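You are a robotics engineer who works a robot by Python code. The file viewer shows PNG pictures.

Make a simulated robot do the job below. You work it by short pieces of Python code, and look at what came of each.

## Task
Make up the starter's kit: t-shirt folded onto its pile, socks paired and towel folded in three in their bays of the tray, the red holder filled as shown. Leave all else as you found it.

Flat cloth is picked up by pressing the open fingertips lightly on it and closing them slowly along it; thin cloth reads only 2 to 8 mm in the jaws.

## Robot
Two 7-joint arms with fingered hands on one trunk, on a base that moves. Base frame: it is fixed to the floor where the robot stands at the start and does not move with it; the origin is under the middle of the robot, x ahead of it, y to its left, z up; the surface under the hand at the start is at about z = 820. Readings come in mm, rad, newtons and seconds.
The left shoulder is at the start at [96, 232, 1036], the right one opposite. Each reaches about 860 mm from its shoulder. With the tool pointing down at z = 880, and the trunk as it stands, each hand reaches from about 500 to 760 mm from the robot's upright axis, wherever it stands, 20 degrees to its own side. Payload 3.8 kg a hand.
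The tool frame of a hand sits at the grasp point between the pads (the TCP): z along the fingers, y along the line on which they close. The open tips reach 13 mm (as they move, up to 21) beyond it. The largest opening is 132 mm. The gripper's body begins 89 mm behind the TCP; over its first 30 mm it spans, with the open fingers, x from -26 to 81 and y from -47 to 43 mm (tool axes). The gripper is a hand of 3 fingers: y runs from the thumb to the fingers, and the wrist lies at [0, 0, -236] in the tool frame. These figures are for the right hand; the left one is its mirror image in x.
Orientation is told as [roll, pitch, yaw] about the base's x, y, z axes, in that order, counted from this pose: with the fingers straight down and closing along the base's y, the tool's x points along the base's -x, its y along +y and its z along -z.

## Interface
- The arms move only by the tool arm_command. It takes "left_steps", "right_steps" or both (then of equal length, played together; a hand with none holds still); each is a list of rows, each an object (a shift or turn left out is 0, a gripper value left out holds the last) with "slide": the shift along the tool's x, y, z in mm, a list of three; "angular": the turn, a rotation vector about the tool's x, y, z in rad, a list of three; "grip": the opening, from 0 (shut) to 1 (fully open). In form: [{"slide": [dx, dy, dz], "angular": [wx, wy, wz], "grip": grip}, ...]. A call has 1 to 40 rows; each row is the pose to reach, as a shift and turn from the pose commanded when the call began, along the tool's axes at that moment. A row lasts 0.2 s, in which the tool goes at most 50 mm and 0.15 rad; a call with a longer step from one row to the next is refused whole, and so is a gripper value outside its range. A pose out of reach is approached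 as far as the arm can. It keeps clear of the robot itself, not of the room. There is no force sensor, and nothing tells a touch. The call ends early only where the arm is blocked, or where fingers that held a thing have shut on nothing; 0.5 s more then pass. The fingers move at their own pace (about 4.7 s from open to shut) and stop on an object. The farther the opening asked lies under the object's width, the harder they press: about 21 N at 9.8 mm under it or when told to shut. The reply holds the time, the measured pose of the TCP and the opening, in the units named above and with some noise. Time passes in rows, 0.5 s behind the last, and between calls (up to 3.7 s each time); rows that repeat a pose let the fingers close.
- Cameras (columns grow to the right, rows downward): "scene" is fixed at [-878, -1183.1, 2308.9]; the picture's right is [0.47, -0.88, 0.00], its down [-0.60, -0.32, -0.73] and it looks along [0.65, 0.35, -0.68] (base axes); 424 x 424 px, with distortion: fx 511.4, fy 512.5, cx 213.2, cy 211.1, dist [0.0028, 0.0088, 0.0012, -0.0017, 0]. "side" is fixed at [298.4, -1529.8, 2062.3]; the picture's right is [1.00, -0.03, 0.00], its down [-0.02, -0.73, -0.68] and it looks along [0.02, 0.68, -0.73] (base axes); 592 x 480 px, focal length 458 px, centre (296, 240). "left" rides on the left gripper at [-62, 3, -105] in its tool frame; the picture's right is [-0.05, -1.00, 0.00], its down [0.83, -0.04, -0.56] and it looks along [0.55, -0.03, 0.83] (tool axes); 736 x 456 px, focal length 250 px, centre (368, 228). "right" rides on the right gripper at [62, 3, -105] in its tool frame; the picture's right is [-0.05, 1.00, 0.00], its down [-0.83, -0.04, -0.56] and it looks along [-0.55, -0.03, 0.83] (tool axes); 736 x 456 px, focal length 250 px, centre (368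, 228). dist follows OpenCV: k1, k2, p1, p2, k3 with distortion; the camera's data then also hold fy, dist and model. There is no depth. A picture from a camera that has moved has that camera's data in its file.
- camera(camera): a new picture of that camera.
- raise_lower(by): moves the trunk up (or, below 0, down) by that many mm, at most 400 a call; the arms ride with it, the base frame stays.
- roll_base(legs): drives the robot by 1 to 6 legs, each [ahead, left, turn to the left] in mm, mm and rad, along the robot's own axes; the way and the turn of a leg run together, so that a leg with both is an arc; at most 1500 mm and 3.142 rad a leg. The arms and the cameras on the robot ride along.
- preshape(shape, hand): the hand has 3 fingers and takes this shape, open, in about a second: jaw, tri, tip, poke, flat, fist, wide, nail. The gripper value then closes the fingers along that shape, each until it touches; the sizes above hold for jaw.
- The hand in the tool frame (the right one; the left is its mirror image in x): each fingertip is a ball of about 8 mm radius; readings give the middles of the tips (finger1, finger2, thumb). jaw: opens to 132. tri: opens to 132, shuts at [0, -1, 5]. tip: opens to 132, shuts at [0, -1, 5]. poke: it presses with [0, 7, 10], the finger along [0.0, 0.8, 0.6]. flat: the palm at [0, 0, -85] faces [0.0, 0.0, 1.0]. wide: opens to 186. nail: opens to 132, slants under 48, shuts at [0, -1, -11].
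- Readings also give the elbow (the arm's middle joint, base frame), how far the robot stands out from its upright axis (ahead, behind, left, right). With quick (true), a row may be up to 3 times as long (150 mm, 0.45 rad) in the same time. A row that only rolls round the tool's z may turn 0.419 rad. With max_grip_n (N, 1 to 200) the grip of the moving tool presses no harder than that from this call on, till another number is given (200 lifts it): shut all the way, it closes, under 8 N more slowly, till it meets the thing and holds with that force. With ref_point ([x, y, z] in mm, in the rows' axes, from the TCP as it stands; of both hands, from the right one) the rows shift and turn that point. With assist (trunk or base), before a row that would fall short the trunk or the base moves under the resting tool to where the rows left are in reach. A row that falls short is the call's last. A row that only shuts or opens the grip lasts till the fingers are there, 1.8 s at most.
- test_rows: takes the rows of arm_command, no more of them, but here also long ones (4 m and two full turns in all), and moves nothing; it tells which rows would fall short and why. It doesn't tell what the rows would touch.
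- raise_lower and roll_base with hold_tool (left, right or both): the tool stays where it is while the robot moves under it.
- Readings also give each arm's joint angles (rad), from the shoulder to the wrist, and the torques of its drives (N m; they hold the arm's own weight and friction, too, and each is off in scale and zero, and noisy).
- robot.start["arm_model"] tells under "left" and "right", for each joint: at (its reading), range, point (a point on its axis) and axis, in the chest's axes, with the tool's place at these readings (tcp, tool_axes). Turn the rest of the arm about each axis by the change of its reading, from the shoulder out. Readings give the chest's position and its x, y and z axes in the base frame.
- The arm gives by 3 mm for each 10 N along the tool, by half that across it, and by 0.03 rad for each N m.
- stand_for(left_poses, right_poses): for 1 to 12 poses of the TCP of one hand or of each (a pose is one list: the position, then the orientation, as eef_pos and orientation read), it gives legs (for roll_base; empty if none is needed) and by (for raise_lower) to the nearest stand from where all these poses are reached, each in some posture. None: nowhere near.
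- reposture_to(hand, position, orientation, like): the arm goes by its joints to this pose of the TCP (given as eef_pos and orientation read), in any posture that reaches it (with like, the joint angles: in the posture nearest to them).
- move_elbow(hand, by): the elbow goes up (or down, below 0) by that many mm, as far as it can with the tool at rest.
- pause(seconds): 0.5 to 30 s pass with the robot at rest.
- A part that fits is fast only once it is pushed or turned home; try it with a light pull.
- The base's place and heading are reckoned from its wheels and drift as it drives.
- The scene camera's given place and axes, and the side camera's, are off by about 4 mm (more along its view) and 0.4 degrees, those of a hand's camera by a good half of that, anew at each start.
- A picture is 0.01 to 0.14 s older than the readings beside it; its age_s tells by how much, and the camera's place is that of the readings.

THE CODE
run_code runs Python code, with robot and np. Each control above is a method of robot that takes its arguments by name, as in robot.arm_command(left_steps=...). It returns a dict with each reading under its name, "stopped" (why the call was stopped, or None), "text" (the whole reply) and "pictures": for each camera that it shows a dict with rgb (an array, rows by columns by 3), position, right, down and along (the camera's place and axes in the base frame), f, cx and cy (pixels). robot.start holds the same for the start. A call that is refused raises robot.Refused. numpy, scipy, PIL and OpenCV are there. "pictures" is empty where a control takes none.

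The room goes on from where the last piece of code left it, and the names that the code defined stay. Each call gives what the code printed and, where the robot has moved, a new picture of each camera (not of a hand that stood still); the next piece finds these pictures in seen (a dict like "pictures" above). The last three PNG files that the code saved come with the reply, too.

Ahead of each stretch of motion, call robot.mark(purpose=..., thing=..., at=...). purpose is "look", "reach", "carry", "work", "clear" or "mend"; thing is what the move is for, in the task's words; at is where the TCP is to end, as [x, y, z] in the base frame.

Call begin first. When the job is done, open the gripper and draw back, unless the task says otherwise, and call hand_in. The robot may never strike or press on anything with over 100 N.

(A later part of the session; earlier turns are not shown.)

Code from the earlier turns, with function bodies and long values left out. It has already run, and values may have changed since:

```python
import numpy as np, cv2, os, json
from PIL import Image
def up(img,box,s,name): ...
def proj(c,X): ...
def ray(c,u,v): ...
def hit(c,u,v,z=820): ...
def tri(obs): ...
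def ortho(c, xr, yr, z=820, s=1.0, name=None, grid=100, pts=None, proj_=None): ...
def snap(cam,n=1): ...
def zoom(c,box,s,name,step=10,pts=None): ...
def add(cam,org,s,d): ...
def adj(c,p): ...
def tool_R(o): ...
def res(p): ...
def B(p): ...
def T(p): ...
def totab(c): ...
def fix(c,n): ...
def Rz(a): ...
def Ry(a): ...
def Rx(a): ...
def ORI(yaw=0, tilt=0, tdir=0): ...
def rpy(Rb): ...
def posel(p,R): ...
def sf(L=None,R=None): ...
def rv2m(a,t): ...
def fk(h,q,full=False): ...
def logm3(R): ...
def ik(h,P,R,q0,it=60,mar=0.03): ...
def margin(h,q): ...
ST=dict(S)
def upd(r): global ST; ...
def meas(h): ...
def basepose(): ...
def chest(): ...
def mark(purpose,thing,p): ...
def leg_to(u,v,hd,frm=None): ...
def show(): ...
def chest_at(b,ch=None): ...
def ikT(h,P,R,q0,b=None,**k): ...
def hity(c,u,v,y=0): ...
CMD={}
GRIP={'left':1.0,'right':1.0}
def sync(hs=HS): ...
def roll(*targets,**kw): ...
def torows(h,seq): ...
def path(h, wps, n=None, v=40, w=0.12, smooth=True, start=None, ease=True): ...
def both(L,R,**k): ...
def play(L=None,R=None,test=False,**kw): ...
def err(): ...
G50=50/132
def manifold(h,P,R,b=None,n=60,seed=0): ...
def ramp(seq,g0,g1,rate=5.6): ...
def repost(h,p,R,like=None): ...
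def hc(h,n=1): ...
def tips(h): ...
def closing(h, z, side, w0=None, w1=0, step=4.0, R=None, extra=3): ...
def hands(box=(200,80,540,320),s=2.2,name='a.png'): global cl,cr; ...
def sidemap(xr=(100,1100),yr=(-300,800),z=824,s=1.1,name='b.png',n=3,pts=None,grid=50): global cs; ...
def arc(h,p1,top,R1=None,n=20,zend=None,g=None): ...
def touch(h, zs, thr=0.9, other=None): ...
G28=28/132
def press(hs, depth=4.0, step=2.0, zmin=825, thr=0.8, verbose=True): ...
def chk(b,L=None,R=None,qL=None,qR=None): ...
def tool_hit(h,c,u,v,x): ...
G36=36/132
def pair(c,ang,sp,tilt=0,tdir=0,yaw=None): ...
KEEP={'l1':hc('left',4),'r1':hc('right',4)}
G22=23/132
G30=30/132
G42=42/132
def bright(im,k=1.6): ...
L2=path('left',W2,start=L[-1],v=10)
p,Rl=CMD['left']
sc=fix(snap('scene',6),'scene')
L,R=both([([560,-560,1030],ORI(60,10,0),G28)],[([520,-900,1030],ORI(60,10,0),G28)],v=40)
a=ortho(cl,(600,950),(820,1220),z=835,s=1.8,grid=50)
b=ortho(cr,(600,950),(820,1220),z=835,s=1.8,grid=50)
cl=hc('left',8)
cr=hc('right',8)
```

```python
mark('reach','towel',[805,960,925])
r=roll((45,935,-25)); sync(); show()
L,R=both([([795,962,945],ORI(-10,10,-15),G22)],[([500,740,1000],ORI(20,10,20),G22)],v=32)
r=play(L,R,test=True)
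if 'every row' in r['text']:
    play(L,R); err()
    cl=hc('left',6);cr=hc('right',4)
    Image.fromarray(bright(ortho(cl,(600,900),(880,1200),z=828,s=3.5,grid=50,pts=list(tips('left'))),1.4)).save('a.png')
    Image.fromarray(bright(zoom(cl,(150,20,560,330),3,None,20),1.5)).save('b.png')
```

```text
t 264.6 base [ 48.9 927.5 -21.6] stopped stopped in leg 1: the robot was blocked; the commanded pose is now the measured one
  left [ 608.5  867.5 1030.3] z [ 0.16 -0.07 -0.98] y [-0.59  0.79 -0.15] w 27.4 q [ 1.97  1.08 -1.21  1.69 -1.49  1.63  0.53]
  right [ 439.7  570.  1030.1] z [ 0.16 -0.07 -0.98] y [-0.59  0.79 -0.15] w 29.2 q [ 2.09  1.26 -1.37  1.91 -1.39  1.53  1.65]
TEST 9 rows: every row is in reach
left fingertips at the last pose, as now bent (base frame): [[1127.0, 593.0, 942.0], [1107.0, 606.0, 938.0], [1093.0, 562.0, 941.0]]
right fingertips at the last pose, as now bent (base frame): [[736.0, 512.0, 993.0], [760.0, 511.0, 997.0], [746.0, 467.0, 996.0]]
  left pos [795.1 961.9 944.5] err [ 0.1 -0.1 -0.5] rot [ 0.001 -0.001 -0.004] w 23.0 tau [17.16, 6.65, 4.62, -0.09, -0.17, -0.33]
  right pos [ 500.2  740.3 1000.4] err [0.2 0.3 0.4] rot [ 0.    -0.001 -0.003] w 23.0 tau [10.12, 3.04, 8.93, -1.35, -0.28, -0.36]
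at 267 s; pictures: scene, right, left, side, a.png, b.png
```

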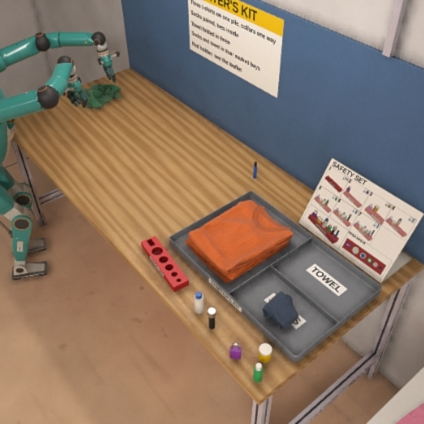

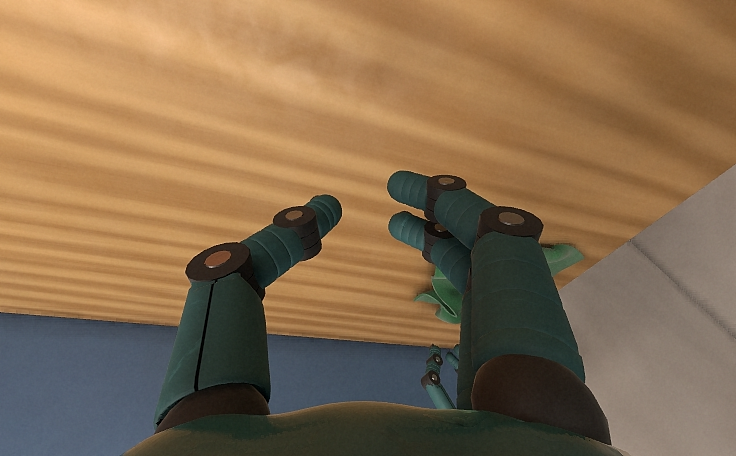

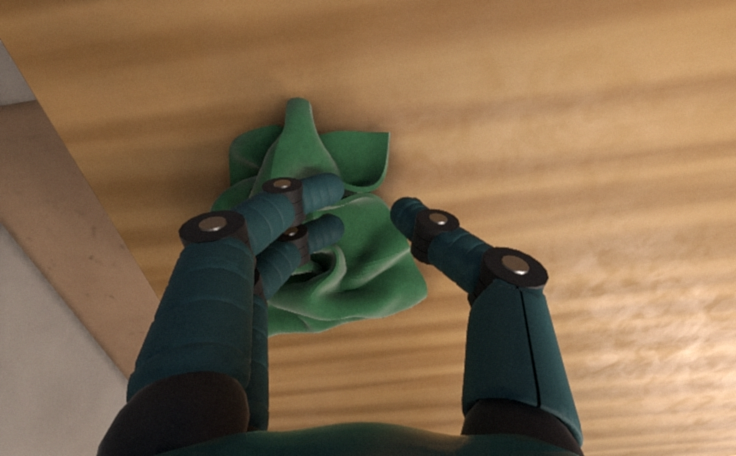

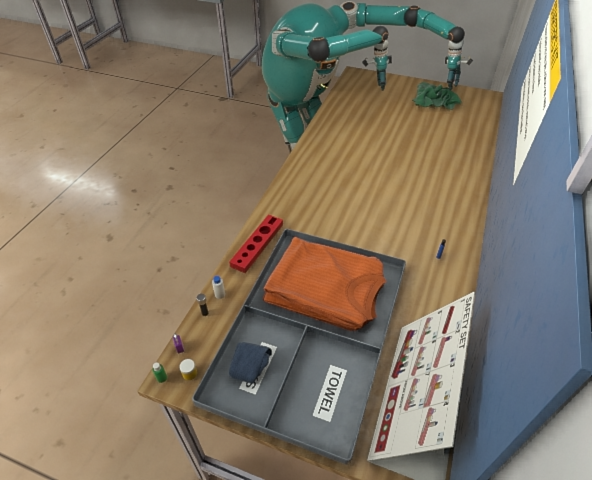

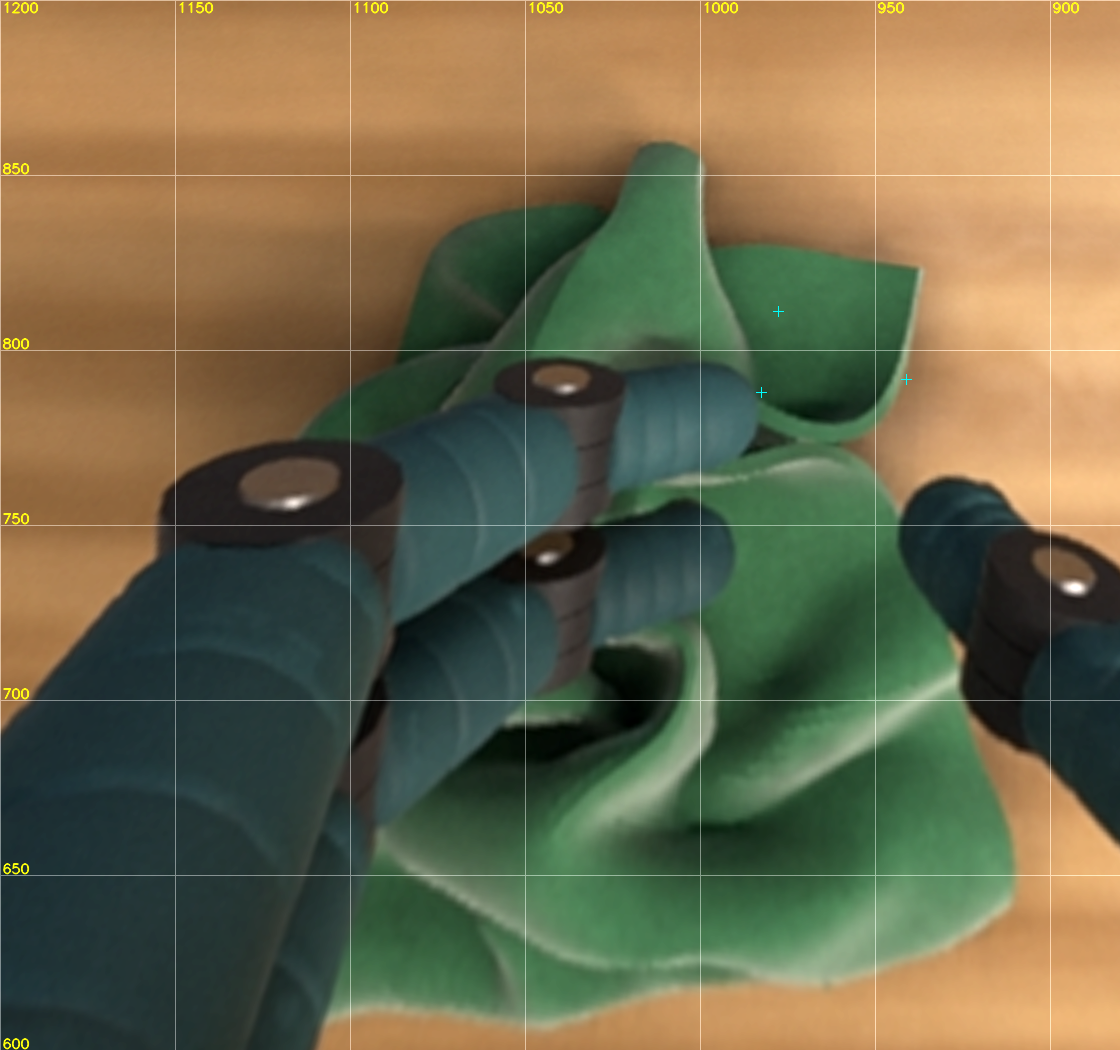

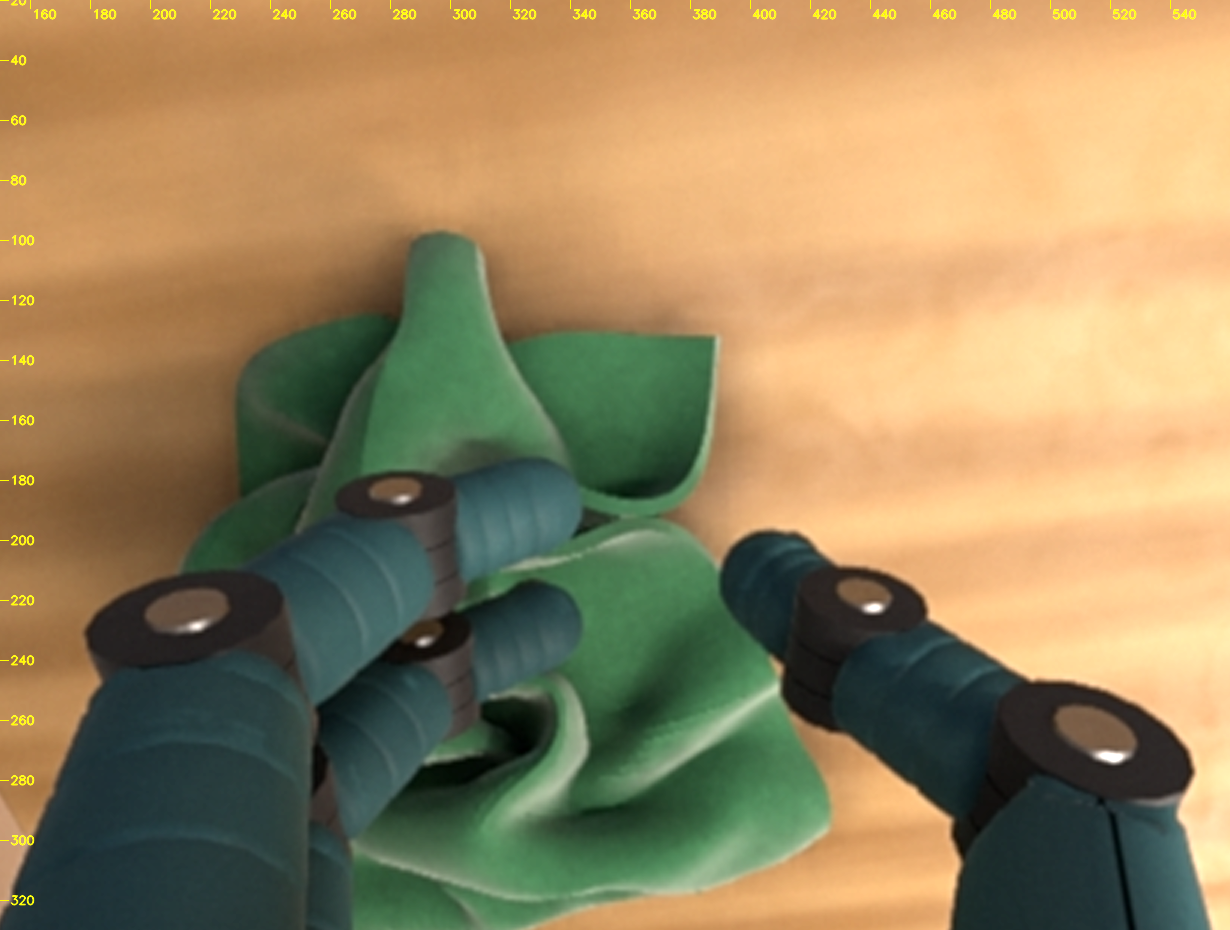

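```python
show()
hands()
```

```text
t 266.9 base [ 49.  927.4 -21.6] stopped None
  left [795.1 961.9 944.5] z [ 0.17 -0.04 -0.98] y [ 0.18  0.98 -0.01] w 23.0 q [ 1.81  1.   -1.26  0.98 -1.6   1.47 -0.97]
  right [ 500.2  740.3 1000.4] z [ 0.16  0.06 -0.98] y [-0.34  0.94  0.  ] w 23.0 q [ 2.12  0.83 -1.38  1.73 -1.39  1.4   2.21]
at 267 s; pictures: a.png
```

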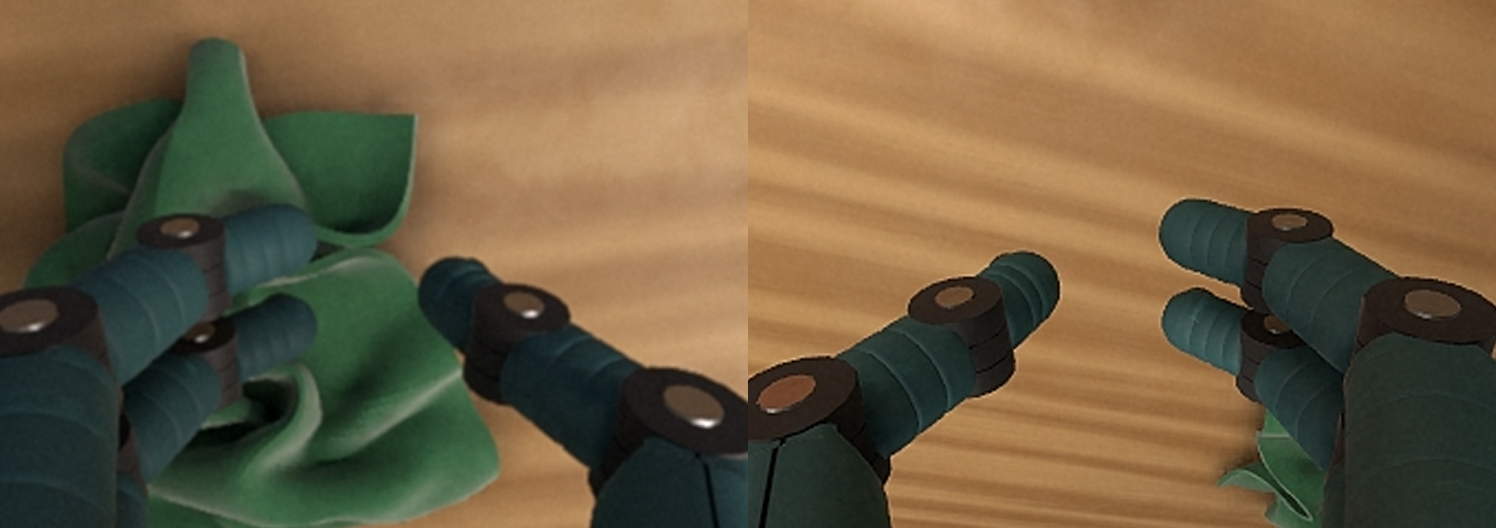

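```python
cl=hc('left',3);cr=hc('right',3)
Image.fromarray(np.vstack([cl['rgb'],cr['rgb']])).resize((1472,1824),Image.BICUBIC).save('a.png')
cs=fix(snap('side',3),'side'); cc=fix(snap('scene',3),'scene')
Image.fromarray(np.hstack([cs['rgb'],np.pad(cc['rgb'],((0,56),(0,0),(0,0)))])).resize((1524,720),Image.BICUBIC).save('b.png')
ortho(cl,(560,900),(860,1220),z=826,s=3,name='c.png',grid=50)
print(tips('left'))
```

```text
[[811.10012376 977.85352856 941.13175485]
 [787.90561626 982.43147706 937.5558341 ]
 [791.77189706 941.11228799 940.79874755]]
at 267 s; pictures: a.png, b.png, c.png
```

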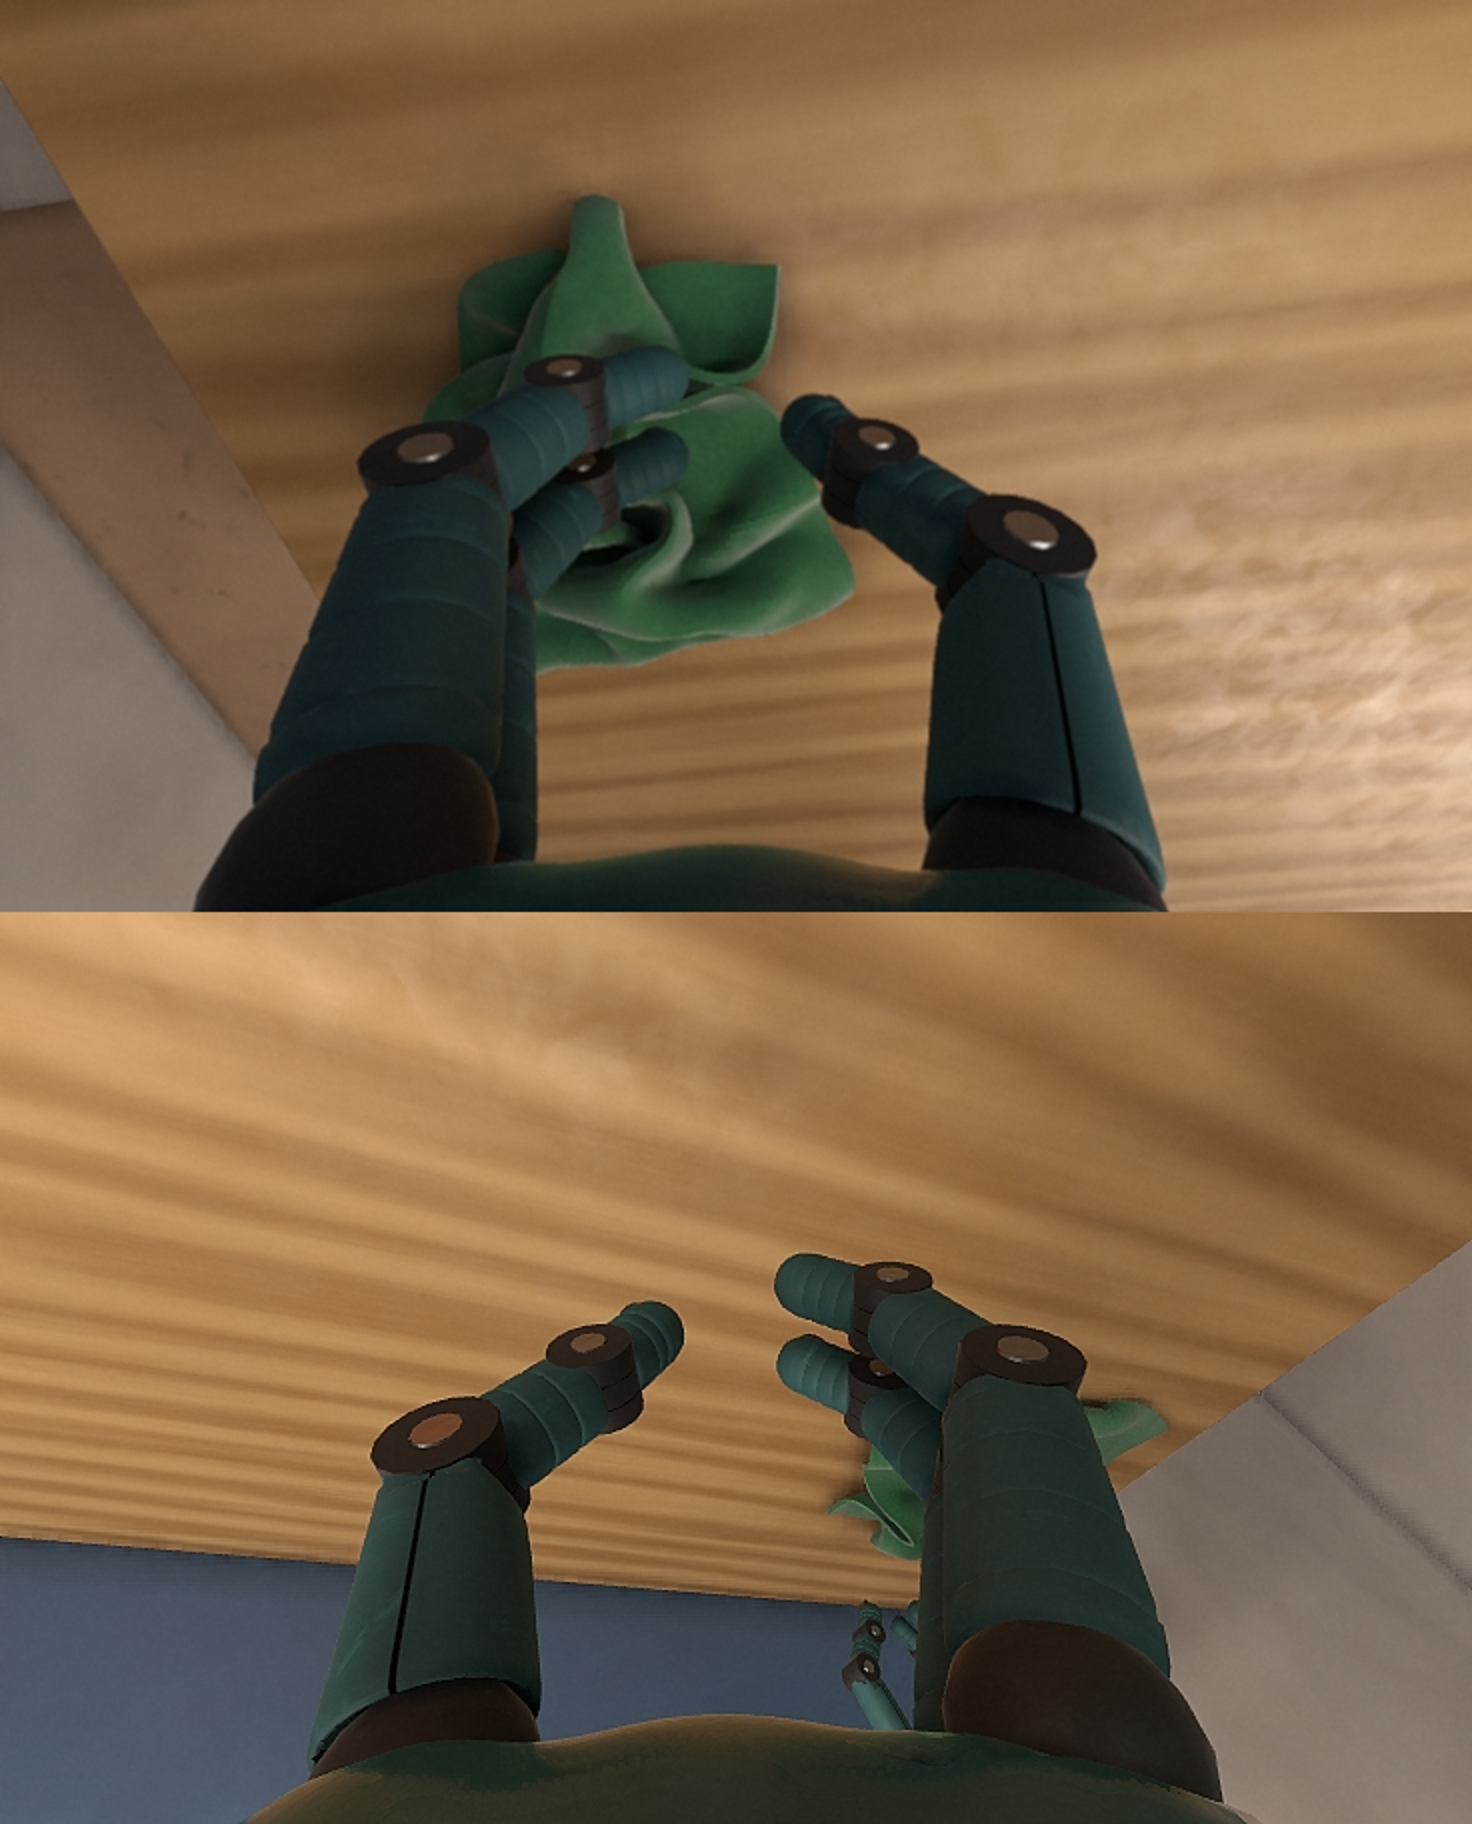

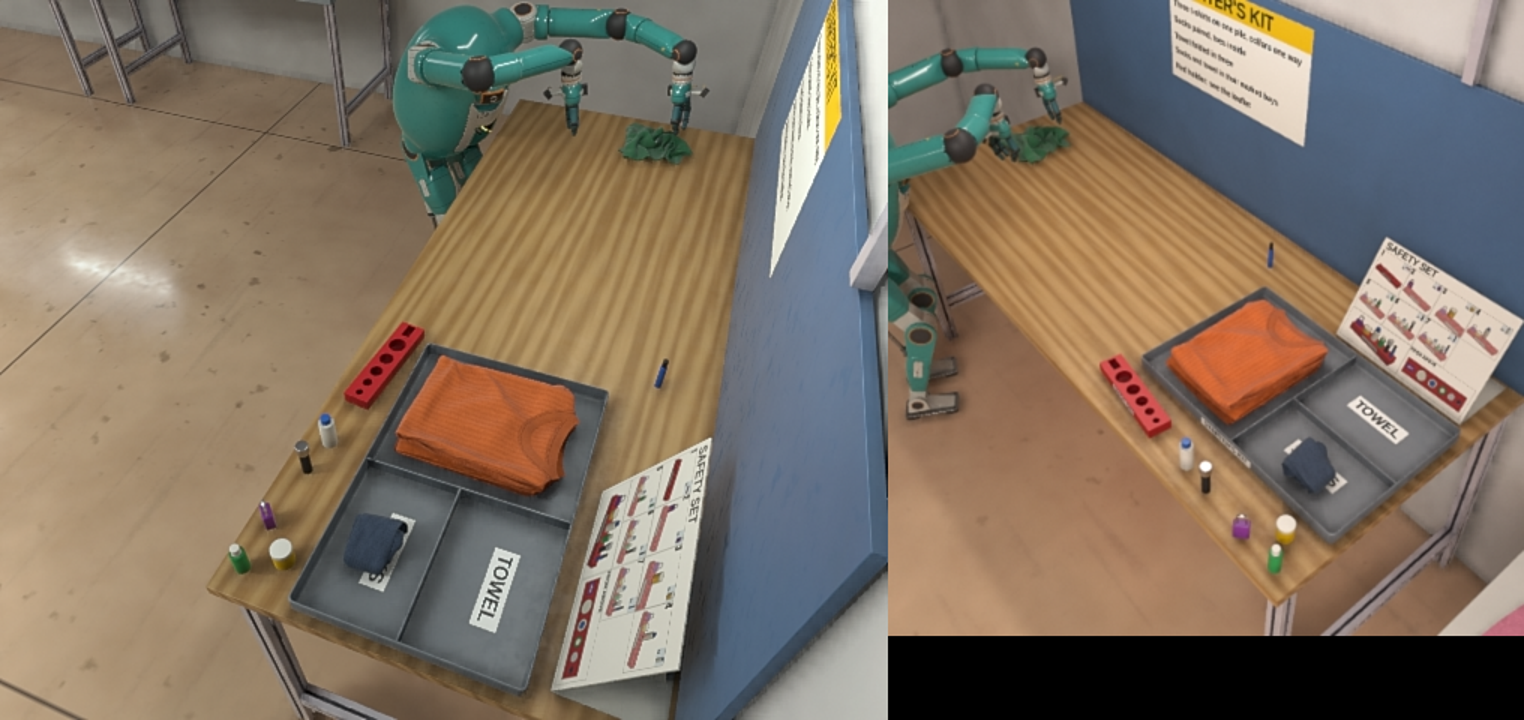

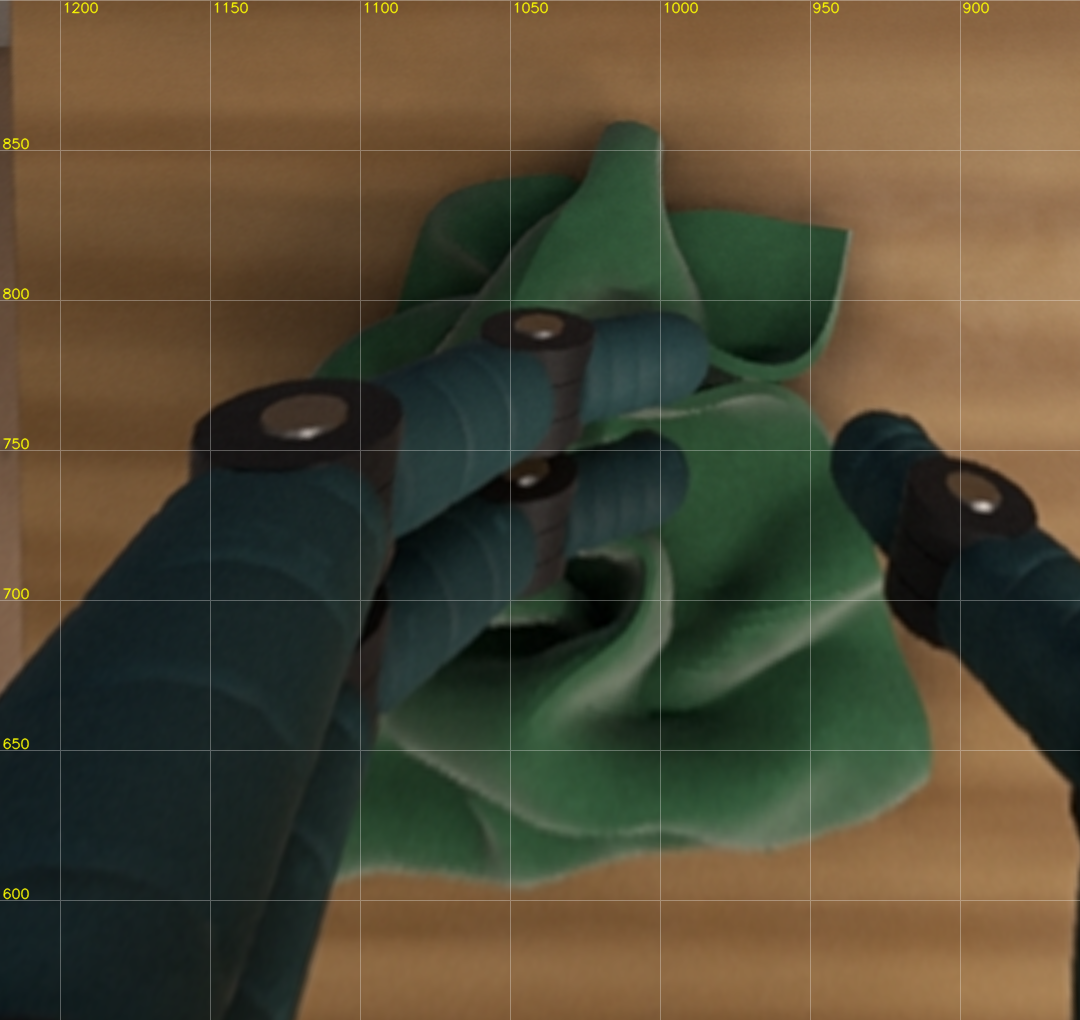

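```python
RL=ORI(-5,8,-10)
mark('reach','towel',(806,962,838))
L=path('left',[((806,962,852),RL,G22 if False else 23/132)],v=30)
r=play(L=L,test=True)
if 'every row' in r['text']:
    play(L=L); show()
    cl=hc('left',2)
    zoom(cl,(250,100,500,300),4,'a.png',pts=[np.r_[t[:2],826] for t in tips('left')])
    print(tips('left'))
```

```text
TEST 5 rows: every row is in reach
left fingertips at the last pose, as now bent (base frame): [[1134.0, 588.0, 848.0], [1113.0, 599.0, 845.0], [1105.0, 558.0, 848.0]]
t 268.2 base [ 49.  927.4 -21.6] stopped None
  left [805.6 961.4 852. ] z [ 0.14 -0.02 -0.99] y [ 0.09  1.   -0.01] w 22.7 q [ 1.7   0.87 -1.28  0.81 -1.62  1.35 -0.96]
  right [ 500.   740.  1000.5] z [ 0.17  0.06 -0.98] y [-0.34  0.94  0.  ] w 23.0 q [ 2.12  0.83 -1.38  1.74 -1.39  1.4   2.21]
[[820.00857292 978.72843909 848.25080189]
 [796.39368267 981.25808151 845.48171034]
 [805.23469675 940.61191591 848.19384824]]
at 268 s; pictures: scene, left, side, a.png
```

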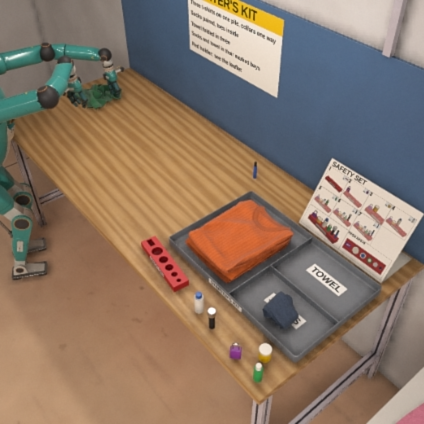

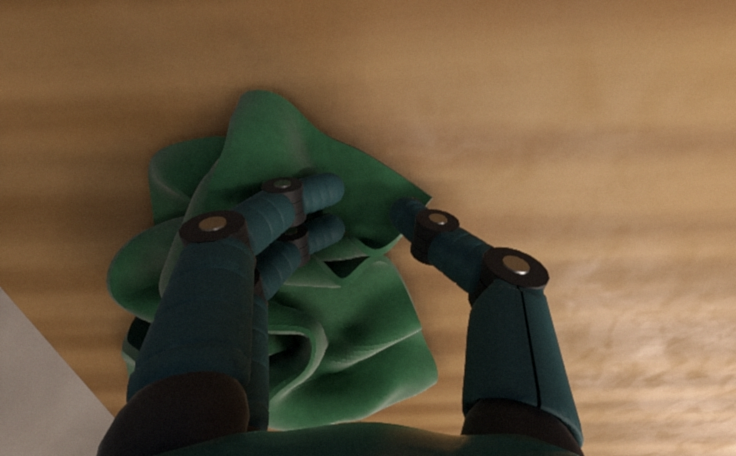

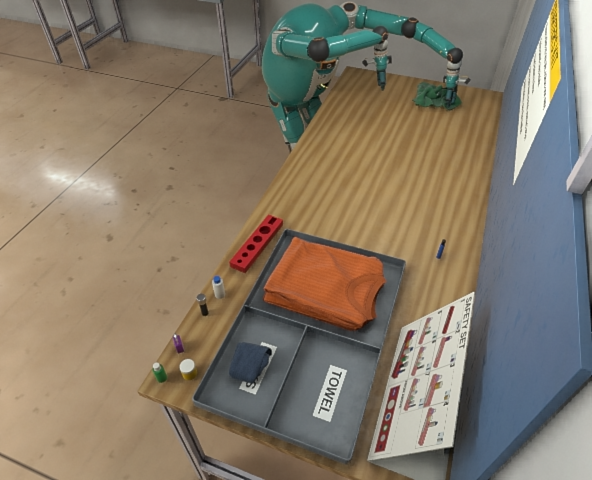

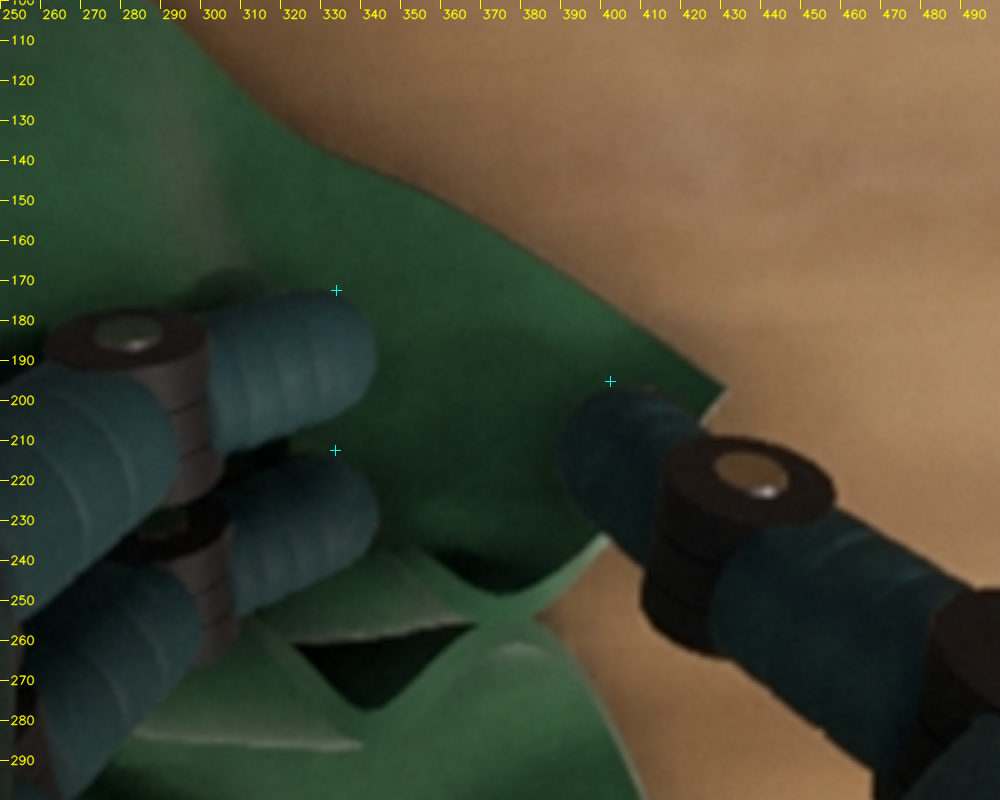

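```python
print(hit(cl,431,197,826),hit(cl,400,235,828),hit(cl,360,151,828))
play(L=[(np.array([806,960,843.]),RL,23/132)])
d=press(['left'],4.0,step=4.0)
print(d)
z=CMD['left'][0][2]
play(L=closing('left',z,0)); show()
mark('work','towel',(790,955,900))
play(L=path('left',[((795,955,900),RL,0)],v=20)); show()
cl=hc('left',2); zoom(cl,(150,60,600,420),2.6,'a.png',0)
```

```text
[803.33206631 923.98415692 826.        ] [780.39954952 941.93670843 828.        ] [831.20862953 963.73517707 828.        ]
   left 839.0 e 2.1
   left 837.1 e 3.5
{'left': np.float64(840.5999999999999)}
t 272.2 base [ 49.  927.4 -21.6] stopped None
  left [806.2 959.7 838.9] z [ 0.14 -0.02 -0.99] y [ 0.09  1.   -0.01] w 2.9 q [ 1.68  0.85 -1.28  0.78 -1.63  1.33 -0.97]
  right [ 499.8  739.9 1000.3] z [ 0.17  0.06 -0.98] y [-0.34  0.94  0.  ] w 23.0 q [ 2.12  0.83 -1.38  1.73 -1.39  1.4   2.21]
STOPPED stopped in row 5 (left hand): the held thing left the tool; the commanded pose is now the measured one
clock: 273.9
left_eef_pos: [1101.3, 574.2, 900.2]
left_orientation: [-0.01, -0.141, -0.487]
left_width: 0.0
left_shape: jaw
left_fingertips: [[-11.7, 3.8, 4.0], [11.8, 6.5, 4.0], [0.5, -2.9, 1.2]]
left_joint angles: [1.759, 0.925, -1.271, 0.911, -1.614, 1.436, -0.904]
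left_joint torques: [18.0, 6.06, 4.22, 0.08, -0.12, -0.16, -0.09]
left_elbow: [923.9, 851.0, 1138.1]
right_eef_pos: [746.6, 490.1, 999.9]
right_orientation: [0.0, -0.178, -0.049]
right_width: 23.0
right_shape: jaw
right_fingertips: [[12.2, 19.3, 4.7], [-11.6, 19.8, 5.2], [0.6, -21.2, 4.1]]
right_joint angles: [2.115, 0.827, -1.384, 1.733, -1.391, 1.405, 2.213]
right_joint torques: [10.56, 2.57, 8.69, -1.64, -0.23, -0.26, 0.21]
right_elbow: [440.9, 351.9, 1230.9]
left joints allow a turn about the tool's z of: [2.094, -3.84]
trunk travel left (down, up): [-422.0, 59.0]
robot x, y, heading: [402.4, 837.0, -0.772]
stands out: [750.0, 280.0, 440.0, 380.0]
chest position: [419.3, 820.0, 1125.2]
chest axes: [[0.6668, -0.6579, -0.3501], [0.7023, 0.7119, 0.0], [0.2492, -0.2459, 0.9367]]
stopped in row 5 (left hand): the held thing left the tool; the commanded pose is now the measured one
t 273.9 base [ 49.  927.4 -21.6] stopped stopped in row 5 (left hand): the held thing left the tool; the commanded pose is now the measured one
  left [795.2 954.1 900.2] z [ 0.14 -0.02 -0.99] y [ 0.09  1.   -0.01] w 0.0 q [ 1.76  0.92 -1.27  0.91 -1.61  1.44 -0.9 ]
  right [500.2 739.9 999.9] z [ 0.17  0.06 -0.98] y [-0.34  0.94  0.  ] w 23.0 q [ 2.12  0.83 -1.38  1.73 -1.39  1.4   2.21]
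at 274 s; pictures: scene, left, side, a.png
```

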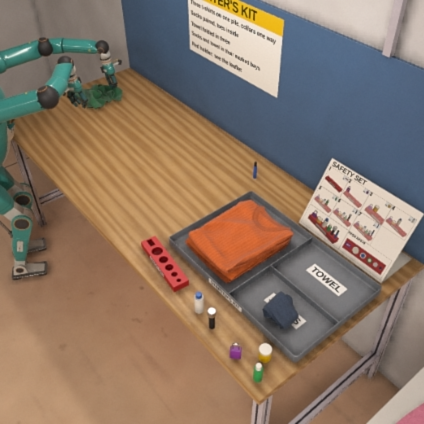

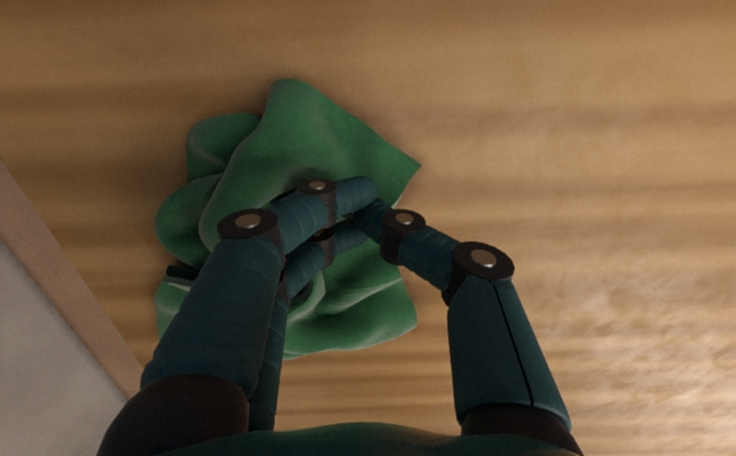

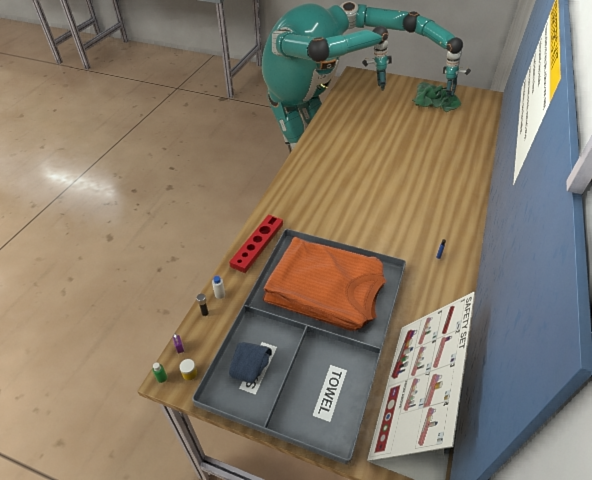

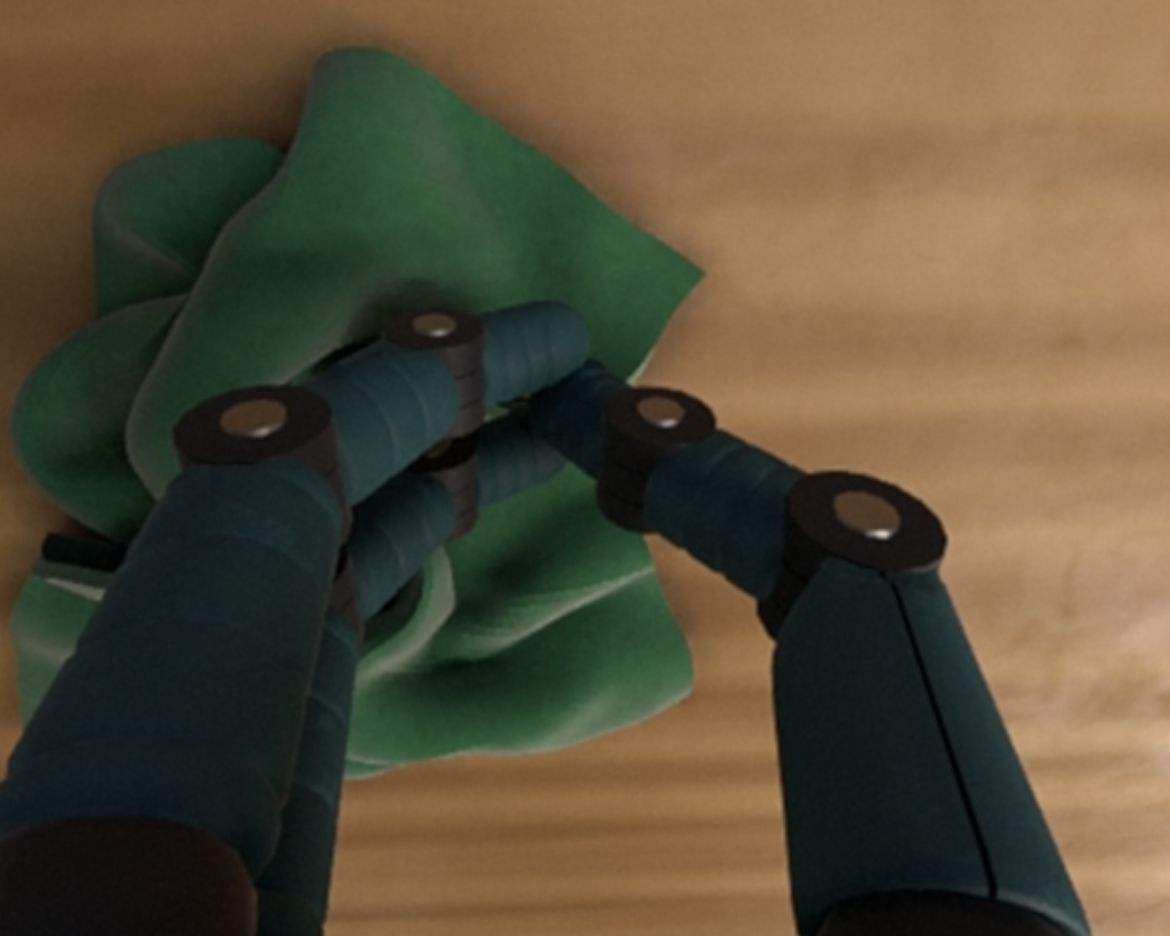

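```python
sync(['left']); GRIP['left']=0
cl=hc('left',3)
ortho(cl,(700,900),(880,1080),z=826,s=5,name='c.png',grid=20)
print(cl['position'])
print(G22,G28,G30,G36,G42,G50)
```

```text
[ 841.013766    953.51738599 1012.6       ]
0.17424242424242425 0.21212121212121213 0.22727272727272727 0.2727272727272727 0.3181818181818182 0.3787878787878788
at 274 s; pictures: c.png
```

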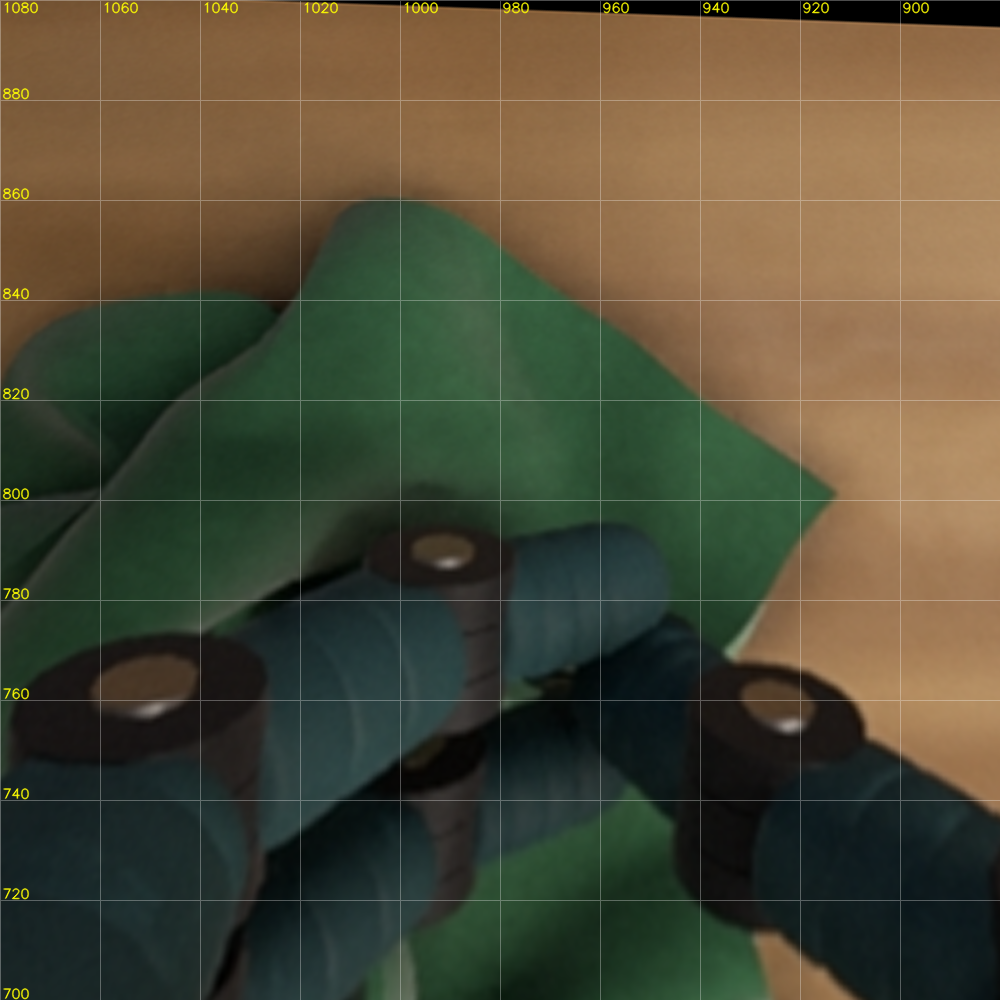

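```python
for t in (0,2,4):
    R_=ORI(-5,t,-10)
    r=play(L=path('left',[((800,952,860),R_,G36),((800,952,835),R_,G36)],v=30),test=True)
    chk(basepose(),L=[((800,952,835),R_)])
```

```text
TEST 10 rows: every row is in reach
left fingertips at the last pose, as now bent (base frame): [[1118.0, 569.0, 831.0], [1097.0, 582.0, 831.0], [1104.0, 568.0, 834.0]]
   left [800 952 835] e 1.4 q [ 1.78  0.57 -1.41  0.19 -1.43  1.46 -1.29] mar 0.16 elbow [ 512. 1033. 1100.]
TEST 10 rows: every row is in reach
left fingertips at the last pose, as now bent (base frame): [[1118.0, 569.0, 831.0], [1097.0, 582.0, 831.0], [1104.0, 568.0, 834.0]]
   left [800 952 835] e 0.1 q [ 1.74  0.7  -1.33  0.49 -1.53  1.43 -1.13] mar 0.45 elbow [ 522. 1078. 1103.]
TEST 10 rows: every row is in reach
left fingertips at the last pose, as now bent (base frame): [[1118.0, 569.0, 832.0], [1098.0, 581.0, 830.0], [1104.0, 568.0, 834.0]]
   left [800 952 835] e 0.0 q [ 1.73  0.77 -1.33  0.63 -1.55  1.39 -1.05] mar 0.6 elbow [ 524. 1099. 1104.]
at 274 s; pictures: scene, side
```

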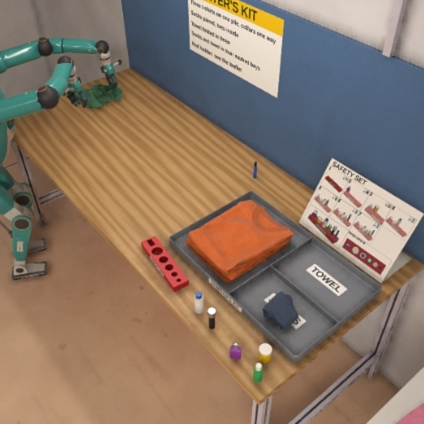

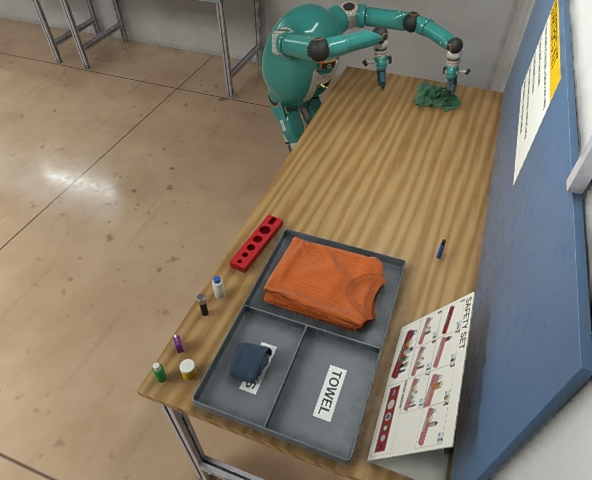

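```python
RL=ORI(-5,2,-10)
mark('mend','towel',(801,954,837))
play(L=path('left',[((801,954,866),RL,G36),((801,954,843),RL,G36)],v=20))
cl=hc('left',2); im1=zoom(cl,(250,100,500,300),2.8,None,0)
d=press(['left'],4.5,step=4.0); print(d)
z=CMD['left'][0][2]
play(L=closing('left',z,0,step=3.0)); show(); print(ST['left_fingertips'])
cl=hc('left',2); im2=zoom(cl,(250,100,500,300),2.8,None,0)
Image.fromarray(np.hstack([im1,im2])).save('a.png')
```

```text
left 839.0 e 2.4
   left 836.9 e 4.3
{'left': np.float64(841.1999999999999)}
t 280.9 base [ 49.  927.4 -21.6] stopped None
  left [801.5 954.2 839.6] z [ 0.04  0.   -1.  ] y [0.08 1.   0.  ] w 10.1 q [ 1.73  0.7  -1.28  0.47 -1.58  1.44 -1.14]
  right [ 499.9  739.9 1000.1] z [ 0.17  0.06 -0.98] y [-0.34  0.94  0.  ] w 23.0 q [ 2.12  0.83 -1.38  1.73 -1.39  1.4   2.21]
[[-11.1, 9.2, 4.6], [11.6, 8.4, 3.6], [0.0, -8.6, 2.2]]
at 281 s; pictures: scene, left, side, a.png
```

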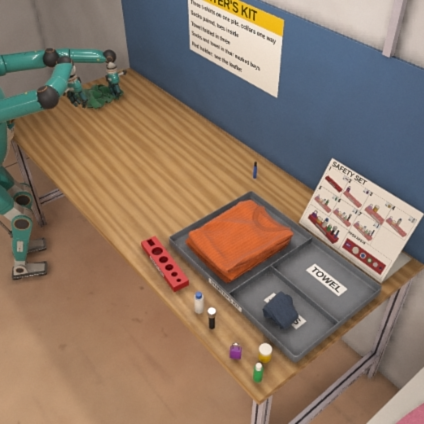

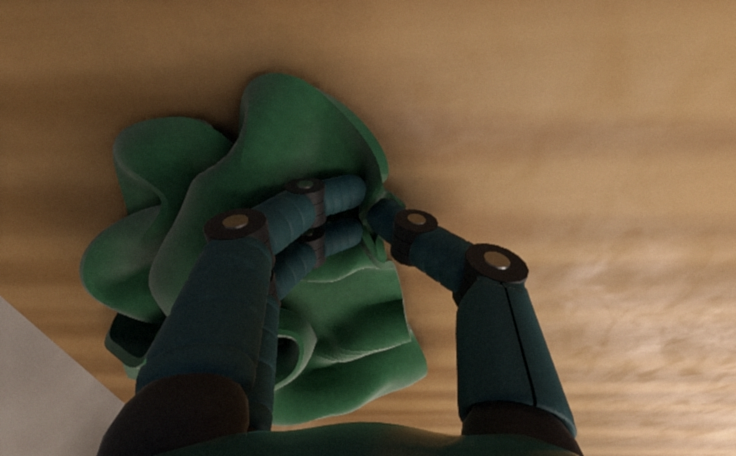

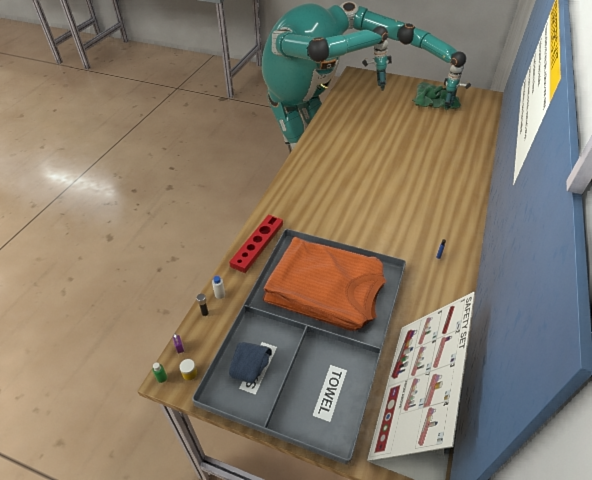

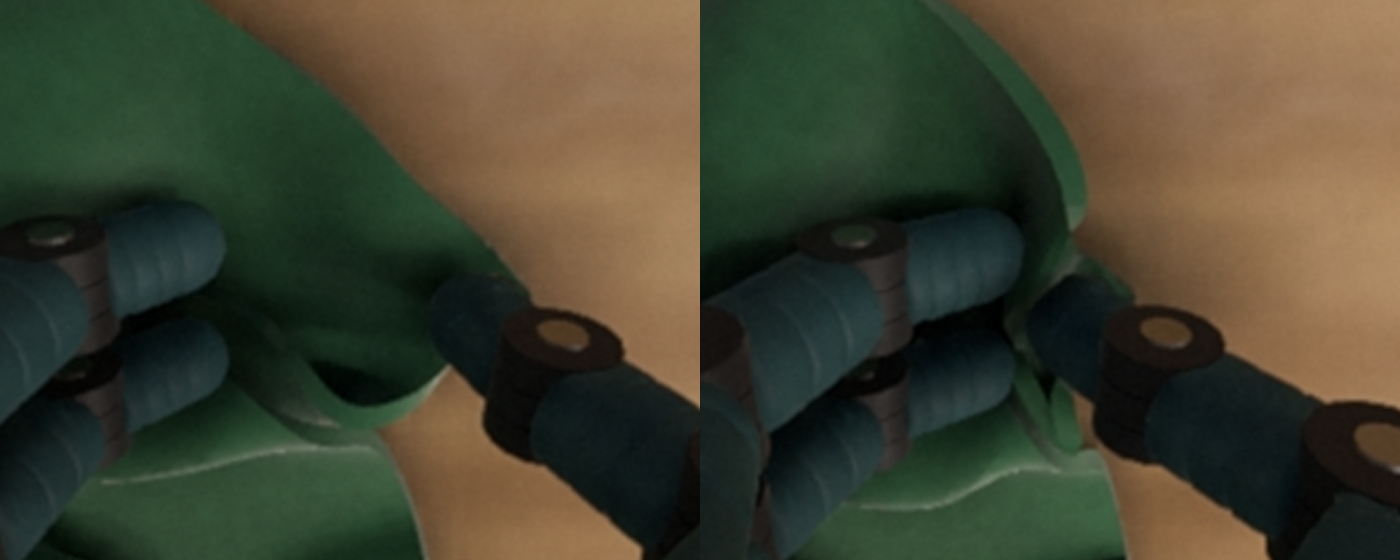

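```python
mark('work','towel',(760,930,1020))
L,R=both([((795,950,900),ORI(-5,6,-10),0),((760,930,1020),ORI(-5,15,-10),0)],[((540,850,990),ORI(50,8,40),G36)],v=28)
r=play(L=L,R=R,test=True)
if 'every row' in r['text']:
    play(L=L,R=R); show()
    cl=hc('left',2);cr=hc('right',2)
    Image.fromarray(np.vstack([cl['rgb'],cr['rgb']])).resize((1324,1641),Image.BICUBIC).save('a.png')
    cs=fix(snap('side',3),'side'); cc=fix(snap('scene',3),'scene')
    Image.fromarray(np.hstack([zoom(cs,(370,20,500,130),6,None,0),zoom(cc,(40,15,150,125),6,None,0)])).save('b.png')
```

```text
TEST 9 rows: every row is in reach
left fingertips at the last pose, as now bent (base frame): [[1075.0, 568.0, 1019.0], [1054.0, 579.0, 1014.0], [1056.0, 558.0, 1018.0]]
right fingertips at the last pose, as now bent (base frame): [[807.0, 588.0, 983.0], [828.0, 600.0, 986.0], [836.0, 558.0, 987.0]]
t 283.2 base [ 49.  927.4 -21.6] stopped None
  left [ 760.1  930.1 1020.2] z [ 0.26 -0.04 -0.97] y [ 0.09  1.   -0.02] w 6.1 q [ 1.92  1.06 -1.23  1.23 -1.64  1.56 -0.67]
  right [540.4 849.9 990.6] z [ 0.11  0.09 -0.99] y [-0.76  0.64 -0.02] w 34.6 q [ 2.14  0.46 -1.35  1.38 -1.38  1.45  1.69]
at 285 s; pictures: scene, right, left, side, a.png, b.png
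```

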